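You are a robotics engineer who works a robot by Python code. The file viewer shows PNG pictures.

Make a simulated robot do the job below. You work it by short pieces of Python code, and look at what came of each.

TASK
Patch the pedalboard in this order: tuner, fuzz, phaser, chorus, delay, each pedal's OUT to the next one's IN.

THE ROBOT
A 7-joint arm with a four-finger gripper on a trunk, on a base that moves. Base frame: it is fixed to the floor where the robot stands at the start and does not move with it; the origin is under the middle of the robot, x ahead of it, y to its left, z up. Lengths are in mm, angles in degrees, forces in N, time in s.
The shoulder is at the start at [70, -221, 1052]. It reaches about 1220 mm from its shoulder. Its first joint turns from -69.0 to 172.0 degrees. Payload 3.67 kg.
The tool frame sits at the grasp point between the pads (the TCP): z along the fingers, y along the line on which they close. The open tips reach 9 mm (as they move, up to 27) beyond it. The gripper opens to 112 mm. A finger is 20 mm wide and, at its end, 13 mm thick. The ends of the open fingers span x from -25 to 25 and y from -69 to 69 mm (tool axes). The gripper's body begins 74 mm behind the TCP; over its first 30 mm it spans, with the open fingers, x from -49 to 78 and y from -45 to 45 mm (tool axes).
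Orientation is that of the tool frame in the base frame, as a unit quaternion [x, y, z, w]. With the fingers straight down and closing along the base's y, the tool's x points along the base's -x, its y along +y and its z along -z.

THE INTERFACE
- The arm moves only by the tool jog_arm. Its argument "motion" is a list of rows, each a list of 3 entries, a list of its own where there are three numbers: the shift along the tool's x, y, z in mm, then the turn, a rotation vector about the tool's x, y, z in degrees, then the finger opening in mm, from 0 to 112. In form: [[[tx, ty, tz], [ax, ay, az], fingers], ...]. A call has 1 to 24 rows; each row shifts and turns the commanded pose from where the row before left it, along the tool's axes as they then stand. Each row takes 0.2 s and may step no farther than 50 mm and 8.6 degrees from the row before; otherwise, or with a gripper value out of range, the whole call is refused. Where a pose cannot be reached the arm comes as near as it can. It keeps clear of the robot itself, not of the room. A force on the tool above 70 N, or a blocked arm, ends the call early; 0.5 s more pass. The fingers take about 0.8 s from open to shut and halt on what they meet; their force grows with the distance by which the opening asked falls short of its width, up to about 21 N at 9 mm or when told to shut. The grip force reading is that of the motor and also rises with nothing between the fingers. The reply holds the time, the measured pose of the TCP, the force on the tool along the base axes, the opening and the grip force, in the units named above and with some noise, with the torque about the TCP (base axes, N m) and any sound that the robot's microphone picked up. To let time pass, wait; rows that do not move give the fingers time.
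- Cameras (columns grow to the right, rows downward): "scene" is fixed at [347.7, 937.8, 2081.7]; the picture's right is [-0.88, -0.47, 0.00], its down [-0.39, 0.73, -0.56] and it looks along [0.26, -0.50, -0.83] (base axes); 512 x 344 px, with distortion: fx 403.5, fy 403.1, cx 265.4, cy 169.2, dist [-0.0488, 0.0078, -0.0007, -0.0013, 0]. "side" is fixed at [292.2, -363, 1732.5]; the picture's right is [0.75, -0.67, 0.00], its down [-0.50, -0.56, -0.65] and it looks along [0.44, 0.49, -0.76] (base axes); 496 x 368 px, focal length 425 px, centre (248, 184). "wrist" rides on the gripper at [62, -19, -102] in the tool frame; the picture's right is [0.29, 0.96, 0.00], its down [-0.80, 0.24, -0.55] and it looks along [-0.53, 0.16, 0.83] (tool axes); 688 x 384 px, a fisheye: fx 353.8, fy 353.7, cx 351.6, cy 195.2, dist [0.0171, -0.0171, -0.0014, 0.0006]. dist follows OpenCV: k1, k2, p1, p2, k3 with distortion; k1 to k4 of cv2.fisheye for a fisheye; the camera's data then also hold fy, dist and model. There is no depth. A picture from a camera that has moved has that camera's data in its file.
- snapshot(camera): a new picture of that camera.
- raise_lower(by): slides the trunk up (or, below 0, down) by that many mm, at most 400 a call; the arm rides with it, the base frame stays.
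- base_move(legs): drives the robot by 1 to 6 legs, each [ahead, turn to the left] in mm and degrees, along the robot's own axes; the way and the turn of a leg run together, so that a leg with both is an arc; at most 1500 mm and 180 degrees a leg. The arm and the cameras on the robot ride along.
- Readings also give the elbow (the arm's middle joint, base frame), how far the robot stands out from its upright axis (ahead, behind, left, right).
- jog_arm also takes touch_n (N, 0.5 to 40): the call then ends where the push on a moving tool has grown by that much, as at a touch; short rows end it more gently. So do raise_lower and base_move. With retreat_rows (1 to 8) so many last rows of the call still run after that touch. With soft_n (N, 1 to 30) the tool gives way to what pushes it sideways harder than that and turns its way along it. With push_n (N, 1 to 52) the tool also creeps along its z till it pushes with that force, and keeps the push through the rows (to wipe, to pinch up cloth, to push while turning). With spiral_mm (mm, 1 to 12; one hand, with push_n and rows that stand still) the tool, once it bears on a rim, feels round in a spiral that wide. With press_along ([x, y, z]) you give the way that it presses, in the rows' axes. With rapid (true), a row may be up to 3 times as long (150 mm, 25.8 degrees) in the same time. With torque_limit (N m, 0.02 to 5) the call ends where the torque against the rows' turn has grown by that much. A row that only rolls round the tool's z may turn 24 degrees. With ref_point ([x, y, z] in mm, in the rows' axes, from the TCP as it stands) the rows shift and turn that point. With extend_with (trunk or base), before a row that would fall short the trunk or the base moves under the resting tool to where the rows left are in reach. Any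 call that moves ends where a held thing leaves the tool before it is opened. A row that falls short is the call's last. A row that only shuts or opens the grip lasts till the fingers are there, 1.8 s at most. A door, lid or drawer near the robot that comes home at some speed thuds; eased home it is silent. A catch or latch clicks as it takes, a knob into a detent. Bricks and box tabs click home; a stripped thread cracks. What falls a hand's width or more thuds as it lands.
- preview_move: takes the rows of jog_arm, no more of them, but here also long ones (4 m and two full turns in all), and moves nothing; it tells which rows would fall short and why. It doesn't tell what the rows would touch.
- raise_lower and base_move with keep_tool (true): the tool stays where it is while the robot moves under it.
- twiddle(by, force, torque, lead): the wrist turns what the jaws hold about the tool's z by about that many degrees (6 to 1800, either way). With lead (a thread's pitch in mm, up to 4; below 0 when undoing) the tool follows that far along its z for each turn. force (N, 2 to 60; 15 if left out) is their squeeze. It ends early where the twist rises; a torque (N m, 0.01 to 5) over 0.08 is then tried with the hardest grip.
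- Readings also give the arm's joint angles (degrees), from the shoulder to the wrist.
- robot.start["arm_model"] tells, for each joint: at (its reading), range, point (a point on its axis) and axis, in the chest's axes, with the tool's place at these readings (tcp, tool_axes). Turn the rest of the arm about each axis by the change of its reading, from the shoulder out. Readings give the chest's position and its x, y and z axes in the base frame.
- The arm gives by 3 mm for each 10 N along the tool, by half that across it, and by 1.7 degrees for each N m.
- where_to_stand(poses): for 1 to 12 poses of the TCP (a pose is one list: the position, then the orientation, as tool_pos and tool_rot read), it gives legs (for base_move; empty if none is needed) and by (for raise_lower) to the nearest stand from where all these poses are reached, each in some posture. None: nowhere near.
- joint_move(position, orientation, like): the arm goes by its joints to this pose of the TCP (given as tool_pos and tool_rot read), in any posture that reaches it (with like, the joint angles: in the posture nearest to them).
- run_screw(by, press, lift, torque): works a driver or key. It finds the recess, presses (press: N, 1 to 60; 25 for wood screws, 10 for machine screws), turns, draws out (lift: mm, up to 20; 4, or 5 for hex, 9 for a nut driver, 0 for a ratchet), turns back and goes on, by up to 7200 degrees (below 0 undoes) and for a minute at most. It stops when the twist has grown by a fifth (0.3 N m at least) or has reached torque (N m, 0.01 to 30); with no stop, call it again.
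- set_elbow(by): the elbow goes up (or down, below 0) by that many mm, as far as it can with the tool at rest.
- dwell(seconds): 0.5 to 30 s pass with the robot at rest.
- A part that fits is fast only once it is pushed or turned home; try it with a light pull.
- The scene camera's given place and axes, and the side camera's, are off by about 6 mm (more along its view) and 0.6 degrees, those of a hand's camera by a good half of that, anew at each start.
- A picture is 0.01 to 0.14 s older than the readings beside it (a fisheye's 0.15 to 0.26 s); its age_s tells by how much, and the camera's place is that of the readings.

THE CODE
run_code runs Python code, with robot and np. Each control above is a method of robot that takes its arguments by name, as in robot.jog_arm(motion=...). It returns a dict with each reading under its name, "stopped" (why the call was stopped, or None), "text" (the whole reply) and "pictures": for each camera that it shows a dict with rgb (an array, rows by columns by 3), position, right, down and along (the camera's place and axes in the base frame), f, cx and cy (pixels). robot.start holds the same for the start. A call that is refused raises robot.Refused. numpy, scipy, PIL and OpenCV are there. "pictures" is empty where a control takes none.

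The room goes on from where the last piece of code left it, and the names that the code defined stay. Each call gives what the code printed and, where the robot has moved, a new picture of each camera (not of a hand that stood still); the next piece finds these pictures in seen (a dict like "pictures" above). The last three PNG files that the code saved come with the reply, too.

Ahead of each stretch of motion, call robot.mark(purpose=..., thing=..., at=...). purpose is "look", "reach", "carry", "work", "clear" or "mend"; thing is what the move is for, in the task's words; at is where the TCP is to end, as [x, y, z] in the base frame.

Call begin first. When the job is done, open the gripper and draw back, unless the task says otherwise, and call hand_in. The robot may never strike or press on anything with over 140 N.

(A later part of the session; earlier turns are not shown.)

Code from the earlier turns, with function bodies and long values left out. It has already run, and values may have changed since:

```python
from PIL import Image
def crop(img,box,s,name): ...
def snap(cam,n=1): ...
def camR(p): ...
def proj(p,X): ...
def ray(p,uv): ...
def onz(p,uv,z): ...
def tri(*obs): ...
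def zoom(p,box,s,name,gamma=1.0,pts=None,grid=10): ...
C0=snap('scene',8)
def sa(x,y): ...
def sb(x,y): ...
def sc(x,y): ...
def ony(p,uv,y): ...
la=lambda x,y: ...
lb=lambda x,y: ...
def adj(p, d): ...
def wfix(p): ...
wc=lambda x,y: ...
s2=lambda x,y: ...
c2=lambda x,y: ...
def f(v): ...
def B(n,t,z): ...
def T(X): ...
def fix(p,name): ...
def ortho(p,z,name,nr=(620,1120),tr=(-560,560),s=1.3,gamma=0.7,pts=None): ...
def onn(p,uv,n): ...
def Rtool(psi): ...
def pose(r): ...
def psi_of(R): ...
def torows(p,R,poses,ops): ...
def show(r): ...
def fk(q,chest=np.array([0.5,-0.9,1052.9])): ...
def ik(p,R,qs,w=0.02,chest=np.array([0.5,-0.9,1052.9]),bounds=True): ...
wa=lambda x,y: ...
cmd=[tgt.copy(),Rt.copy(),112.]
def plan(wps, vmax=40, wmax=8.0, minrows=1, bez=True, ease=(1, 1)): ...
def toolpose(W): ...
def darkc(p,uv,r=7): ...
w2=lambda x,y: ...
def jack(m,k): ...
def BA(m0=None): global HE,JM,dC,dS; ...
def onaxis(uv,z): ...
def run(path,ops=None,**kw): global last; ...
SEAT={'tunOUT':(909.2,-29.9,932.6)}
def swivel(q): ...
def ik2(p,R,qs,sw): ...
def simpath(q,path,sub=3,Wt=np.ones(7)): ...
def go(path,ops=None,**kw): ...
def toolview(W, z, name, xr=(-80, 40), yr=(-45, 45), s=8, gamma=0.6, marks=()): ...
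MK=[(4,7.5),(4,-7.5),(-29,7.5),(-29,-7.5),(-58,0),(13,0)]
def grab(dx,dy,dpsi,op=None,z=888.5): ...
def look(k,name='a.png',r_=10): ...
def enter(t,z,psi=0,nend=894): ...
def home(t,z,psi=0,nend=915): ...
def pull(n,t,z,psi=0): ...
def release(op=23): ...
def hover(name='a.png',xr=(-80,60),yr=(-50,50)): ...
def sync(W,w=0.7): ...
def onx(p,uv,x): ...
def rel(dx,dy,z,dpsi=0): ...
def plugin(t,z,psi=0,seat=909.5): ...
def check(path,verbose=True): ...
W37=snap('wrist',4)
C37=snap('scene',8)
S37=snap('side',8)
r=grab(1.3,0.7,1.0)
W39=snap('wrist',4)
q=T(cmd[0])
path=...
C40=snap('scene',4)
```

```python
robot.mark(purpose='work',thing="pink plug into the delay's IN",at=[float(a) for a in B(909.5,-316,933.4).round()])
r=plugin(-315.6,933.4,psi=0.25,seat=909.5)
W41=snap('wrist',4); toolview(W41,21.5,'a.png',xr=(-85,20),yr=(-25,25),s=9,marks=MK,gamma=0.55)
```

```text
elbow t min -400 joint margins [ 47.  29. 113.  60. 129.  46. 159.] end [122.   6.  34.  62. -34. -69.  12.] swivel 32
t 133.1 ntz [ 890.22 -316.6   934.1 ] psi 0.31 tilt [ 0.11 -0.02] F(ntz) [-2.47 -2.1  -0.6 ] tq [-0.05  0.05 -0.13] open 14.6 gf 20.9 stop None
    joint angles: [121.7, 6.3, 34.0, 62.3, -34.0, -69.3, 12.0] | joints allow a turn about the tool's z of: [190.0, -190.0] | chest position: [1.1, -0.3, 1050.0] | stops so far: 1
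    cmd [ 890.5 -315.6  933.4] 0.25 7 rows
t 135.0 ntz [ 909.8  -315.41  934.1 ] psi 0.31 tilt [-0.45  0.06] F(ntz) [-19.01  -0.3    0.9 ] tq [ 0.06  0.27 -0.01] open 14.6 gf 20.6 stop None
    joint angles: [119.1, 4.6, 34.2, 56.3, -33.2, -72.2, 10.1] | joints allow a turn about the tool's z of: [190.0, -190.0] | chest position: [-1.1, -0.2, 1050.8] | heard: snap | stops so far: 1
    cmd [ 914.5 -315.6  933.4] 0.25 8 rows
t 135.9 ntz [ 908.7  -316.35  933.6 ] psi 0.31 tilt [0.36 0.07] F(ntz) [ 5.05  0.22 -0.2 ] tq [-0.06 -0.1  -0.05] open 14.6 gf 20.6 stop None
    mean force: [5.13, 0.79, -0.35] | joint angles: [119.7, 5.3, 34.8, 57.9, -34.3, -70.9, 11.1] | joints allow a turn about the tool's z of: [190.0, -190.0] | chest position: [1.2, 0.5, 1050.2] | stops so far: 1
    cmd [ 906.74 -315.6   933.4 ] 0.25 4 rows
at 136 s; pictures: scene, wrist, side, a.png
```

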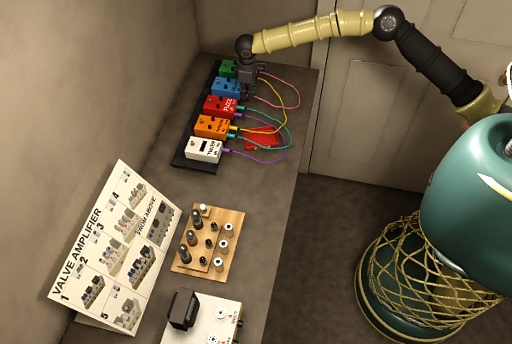

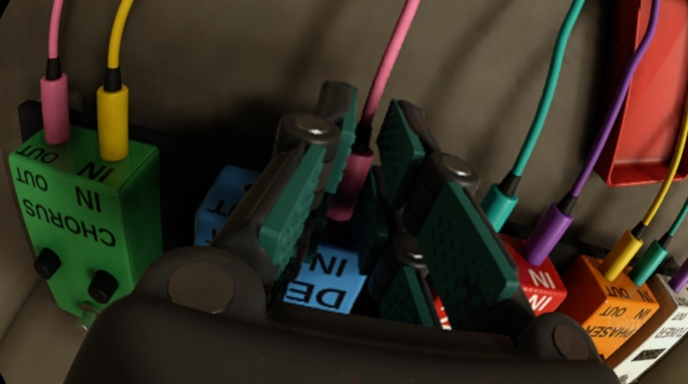

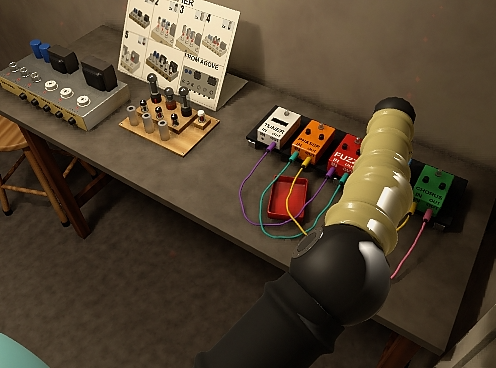

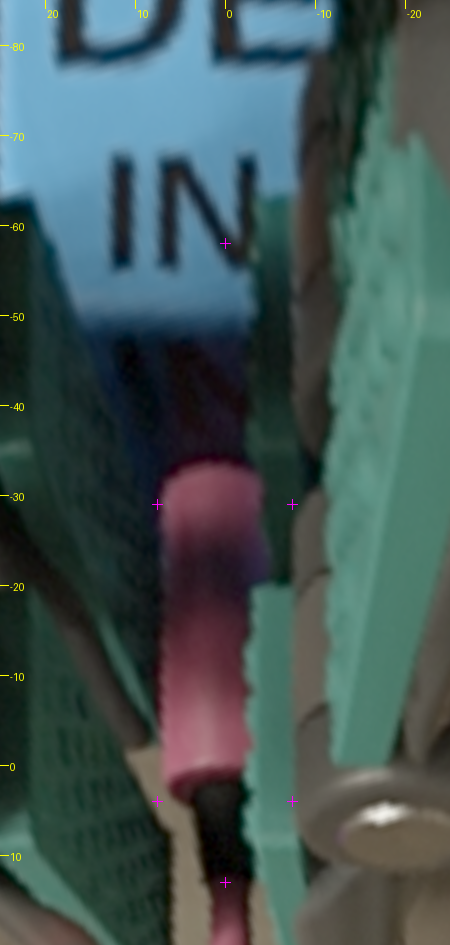

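```python
robot.mark(purpose='clear',thing="pink plug in the delay's IN",at=[float(a) for a in B(745,-250,1110).round()])
run([(908.2,-315.6,933.4,0.25)],24)
path=plan([(907,-315.6,985,0.25),(880,-305,1070,0.25),(745,-250,1110,0.25)],vmax=38)
ops=[24 if w[2]<975 else min(112,24+(w[2]-975)*0.9) for w in path]; ops[-1]=112
go(path,ops)
W42=snap('wrist',6); C42=snap('scene',8); S42=snap('side',8)
zoom(W42,(0,60,688,384),2.1,'a.png',0.75,grid=0)
ortho(fix(C42,'scene'),909,'b.png',nr=(660,1080),tr=(-520,60),s=2.4)
a=Image.fromarray(C0['rgb']).resize((1024,688),Image.BICUBIC).crop((80,60,680,688)); b=Image.fromarray(C42['rgb']).resize((1024,688),Image.BICUBIC).crop((80,60,680,688))
im=Image.new('RGB',(1200,628)); im.paste(a,(0,0)); im.paste(b,(600,0)); im.save('c.png')
```

```text
t 136.7 ntz [ 908.67 -315.72  934.9 ] psi 0.08 tilt [ 0.23 -0.03] F(ntz) [-0.87  0.25  0.5 ] tq [-0.02  0.01  0.  ] open 24.5 gf 0.1 stop None
    joint angles: [119.7, 5.2, 34.7, 57.8, -34.2, -71.2, 11.1] | joints allow a turn about the tool's z of: [190.0, -190.0] | chest position: [0.1, 0.0, 1049.0] | stops so far: 1
    cmd [ 908.2 -315.6  933.4] 0.25 1 rows
elbow t min -401 joint margins [ 27.  28. 110.  56. 130.  40. 151.] end [143.  12.  37.  85. -31. -72.  21.] swivel 32
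t 139.2 ntz [ 745.87 -250.63 1109.2 ] psi 0.20 tilt [ 0.11 -0.02] F(ntz) [-0.19  0.05  0.  ] tq [-0.02  0.01  0.02] open 111.5 gf 0.0 stop None
    joint angles: [143.2, 11.5, 37.8, 84.3, -31.3, -72.8, 21.2] | joints allow a turn about the tool's z of: [150.0, -210.0] | chest position: [0.3, 0.0, 1049.0] | stops so far: 1
    cmd [ 745. -250. 1110.] 0.25 10 rows
at 139 s; pictures: scene, wrist, side, a.png, b.png, c.png
```

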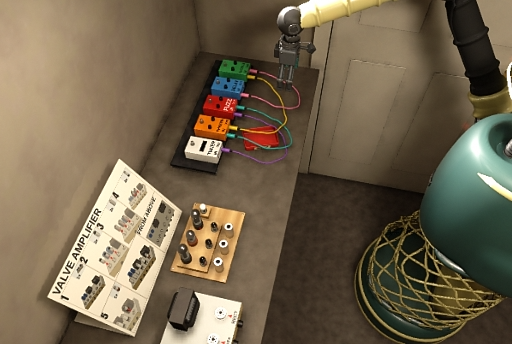

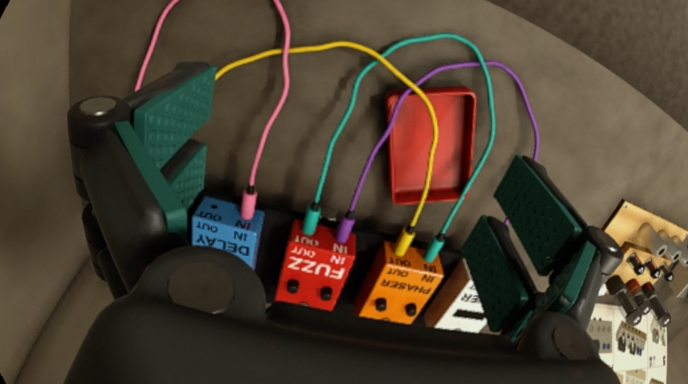

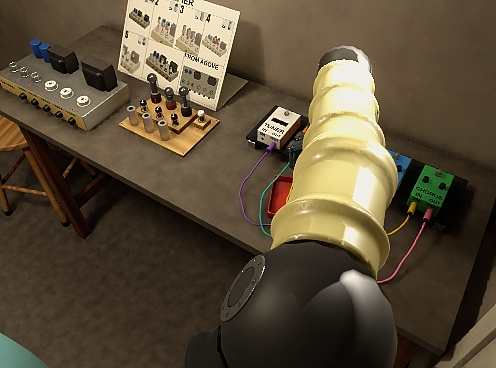

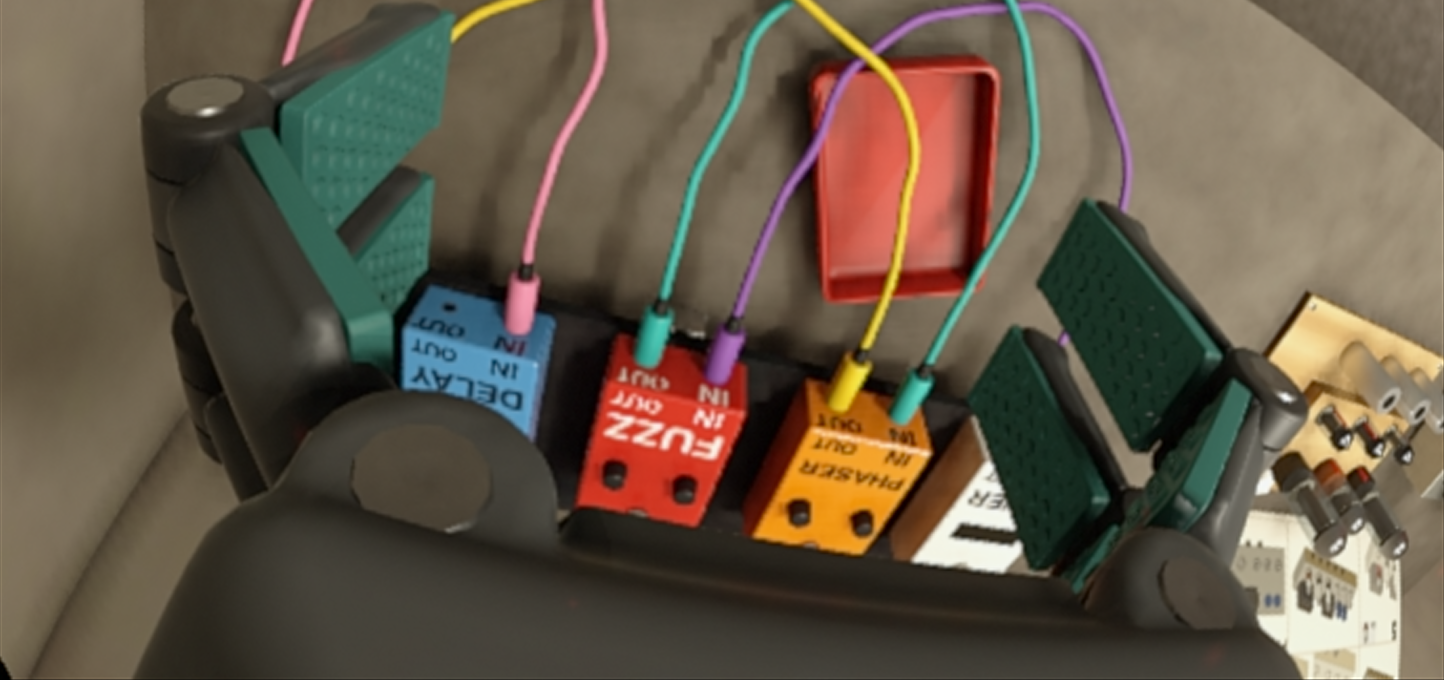

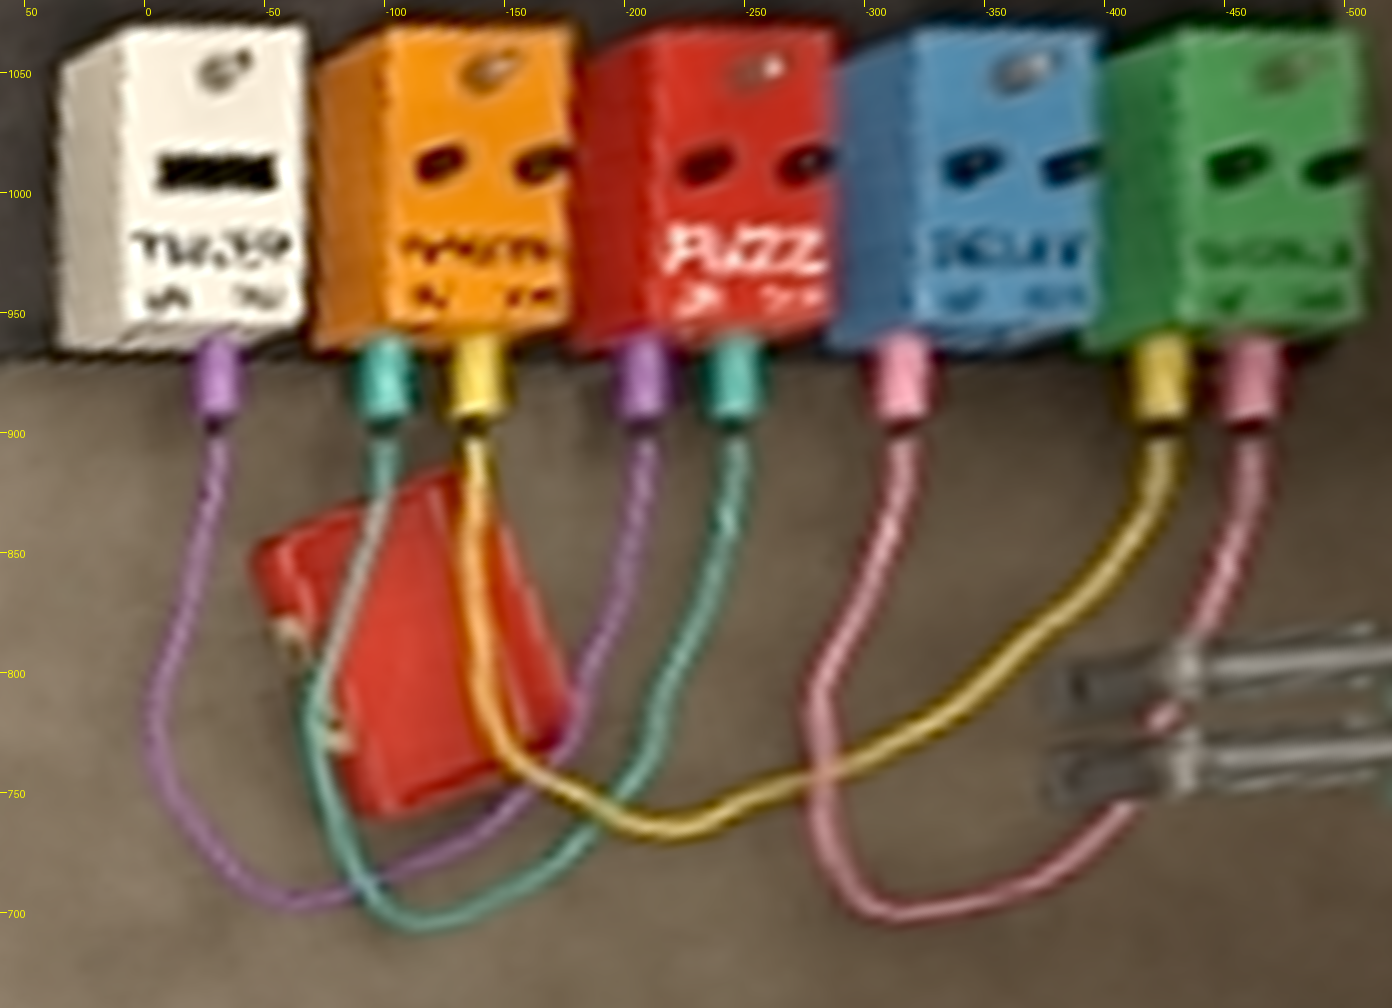

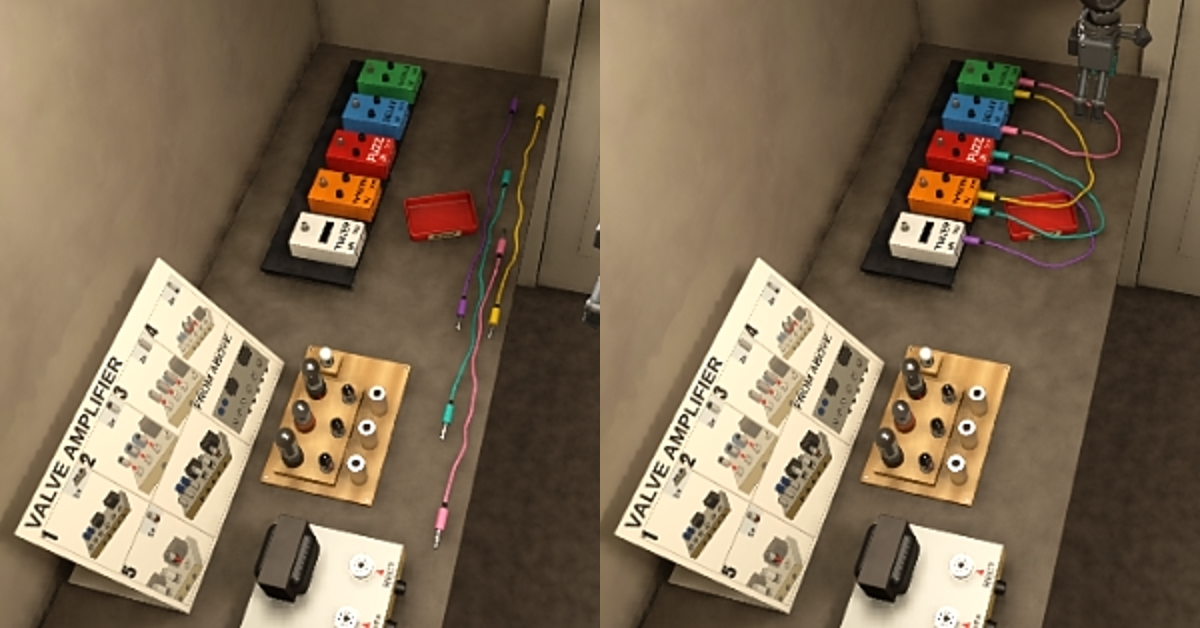

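Request:
hand_in()

```text
Handed in.
```

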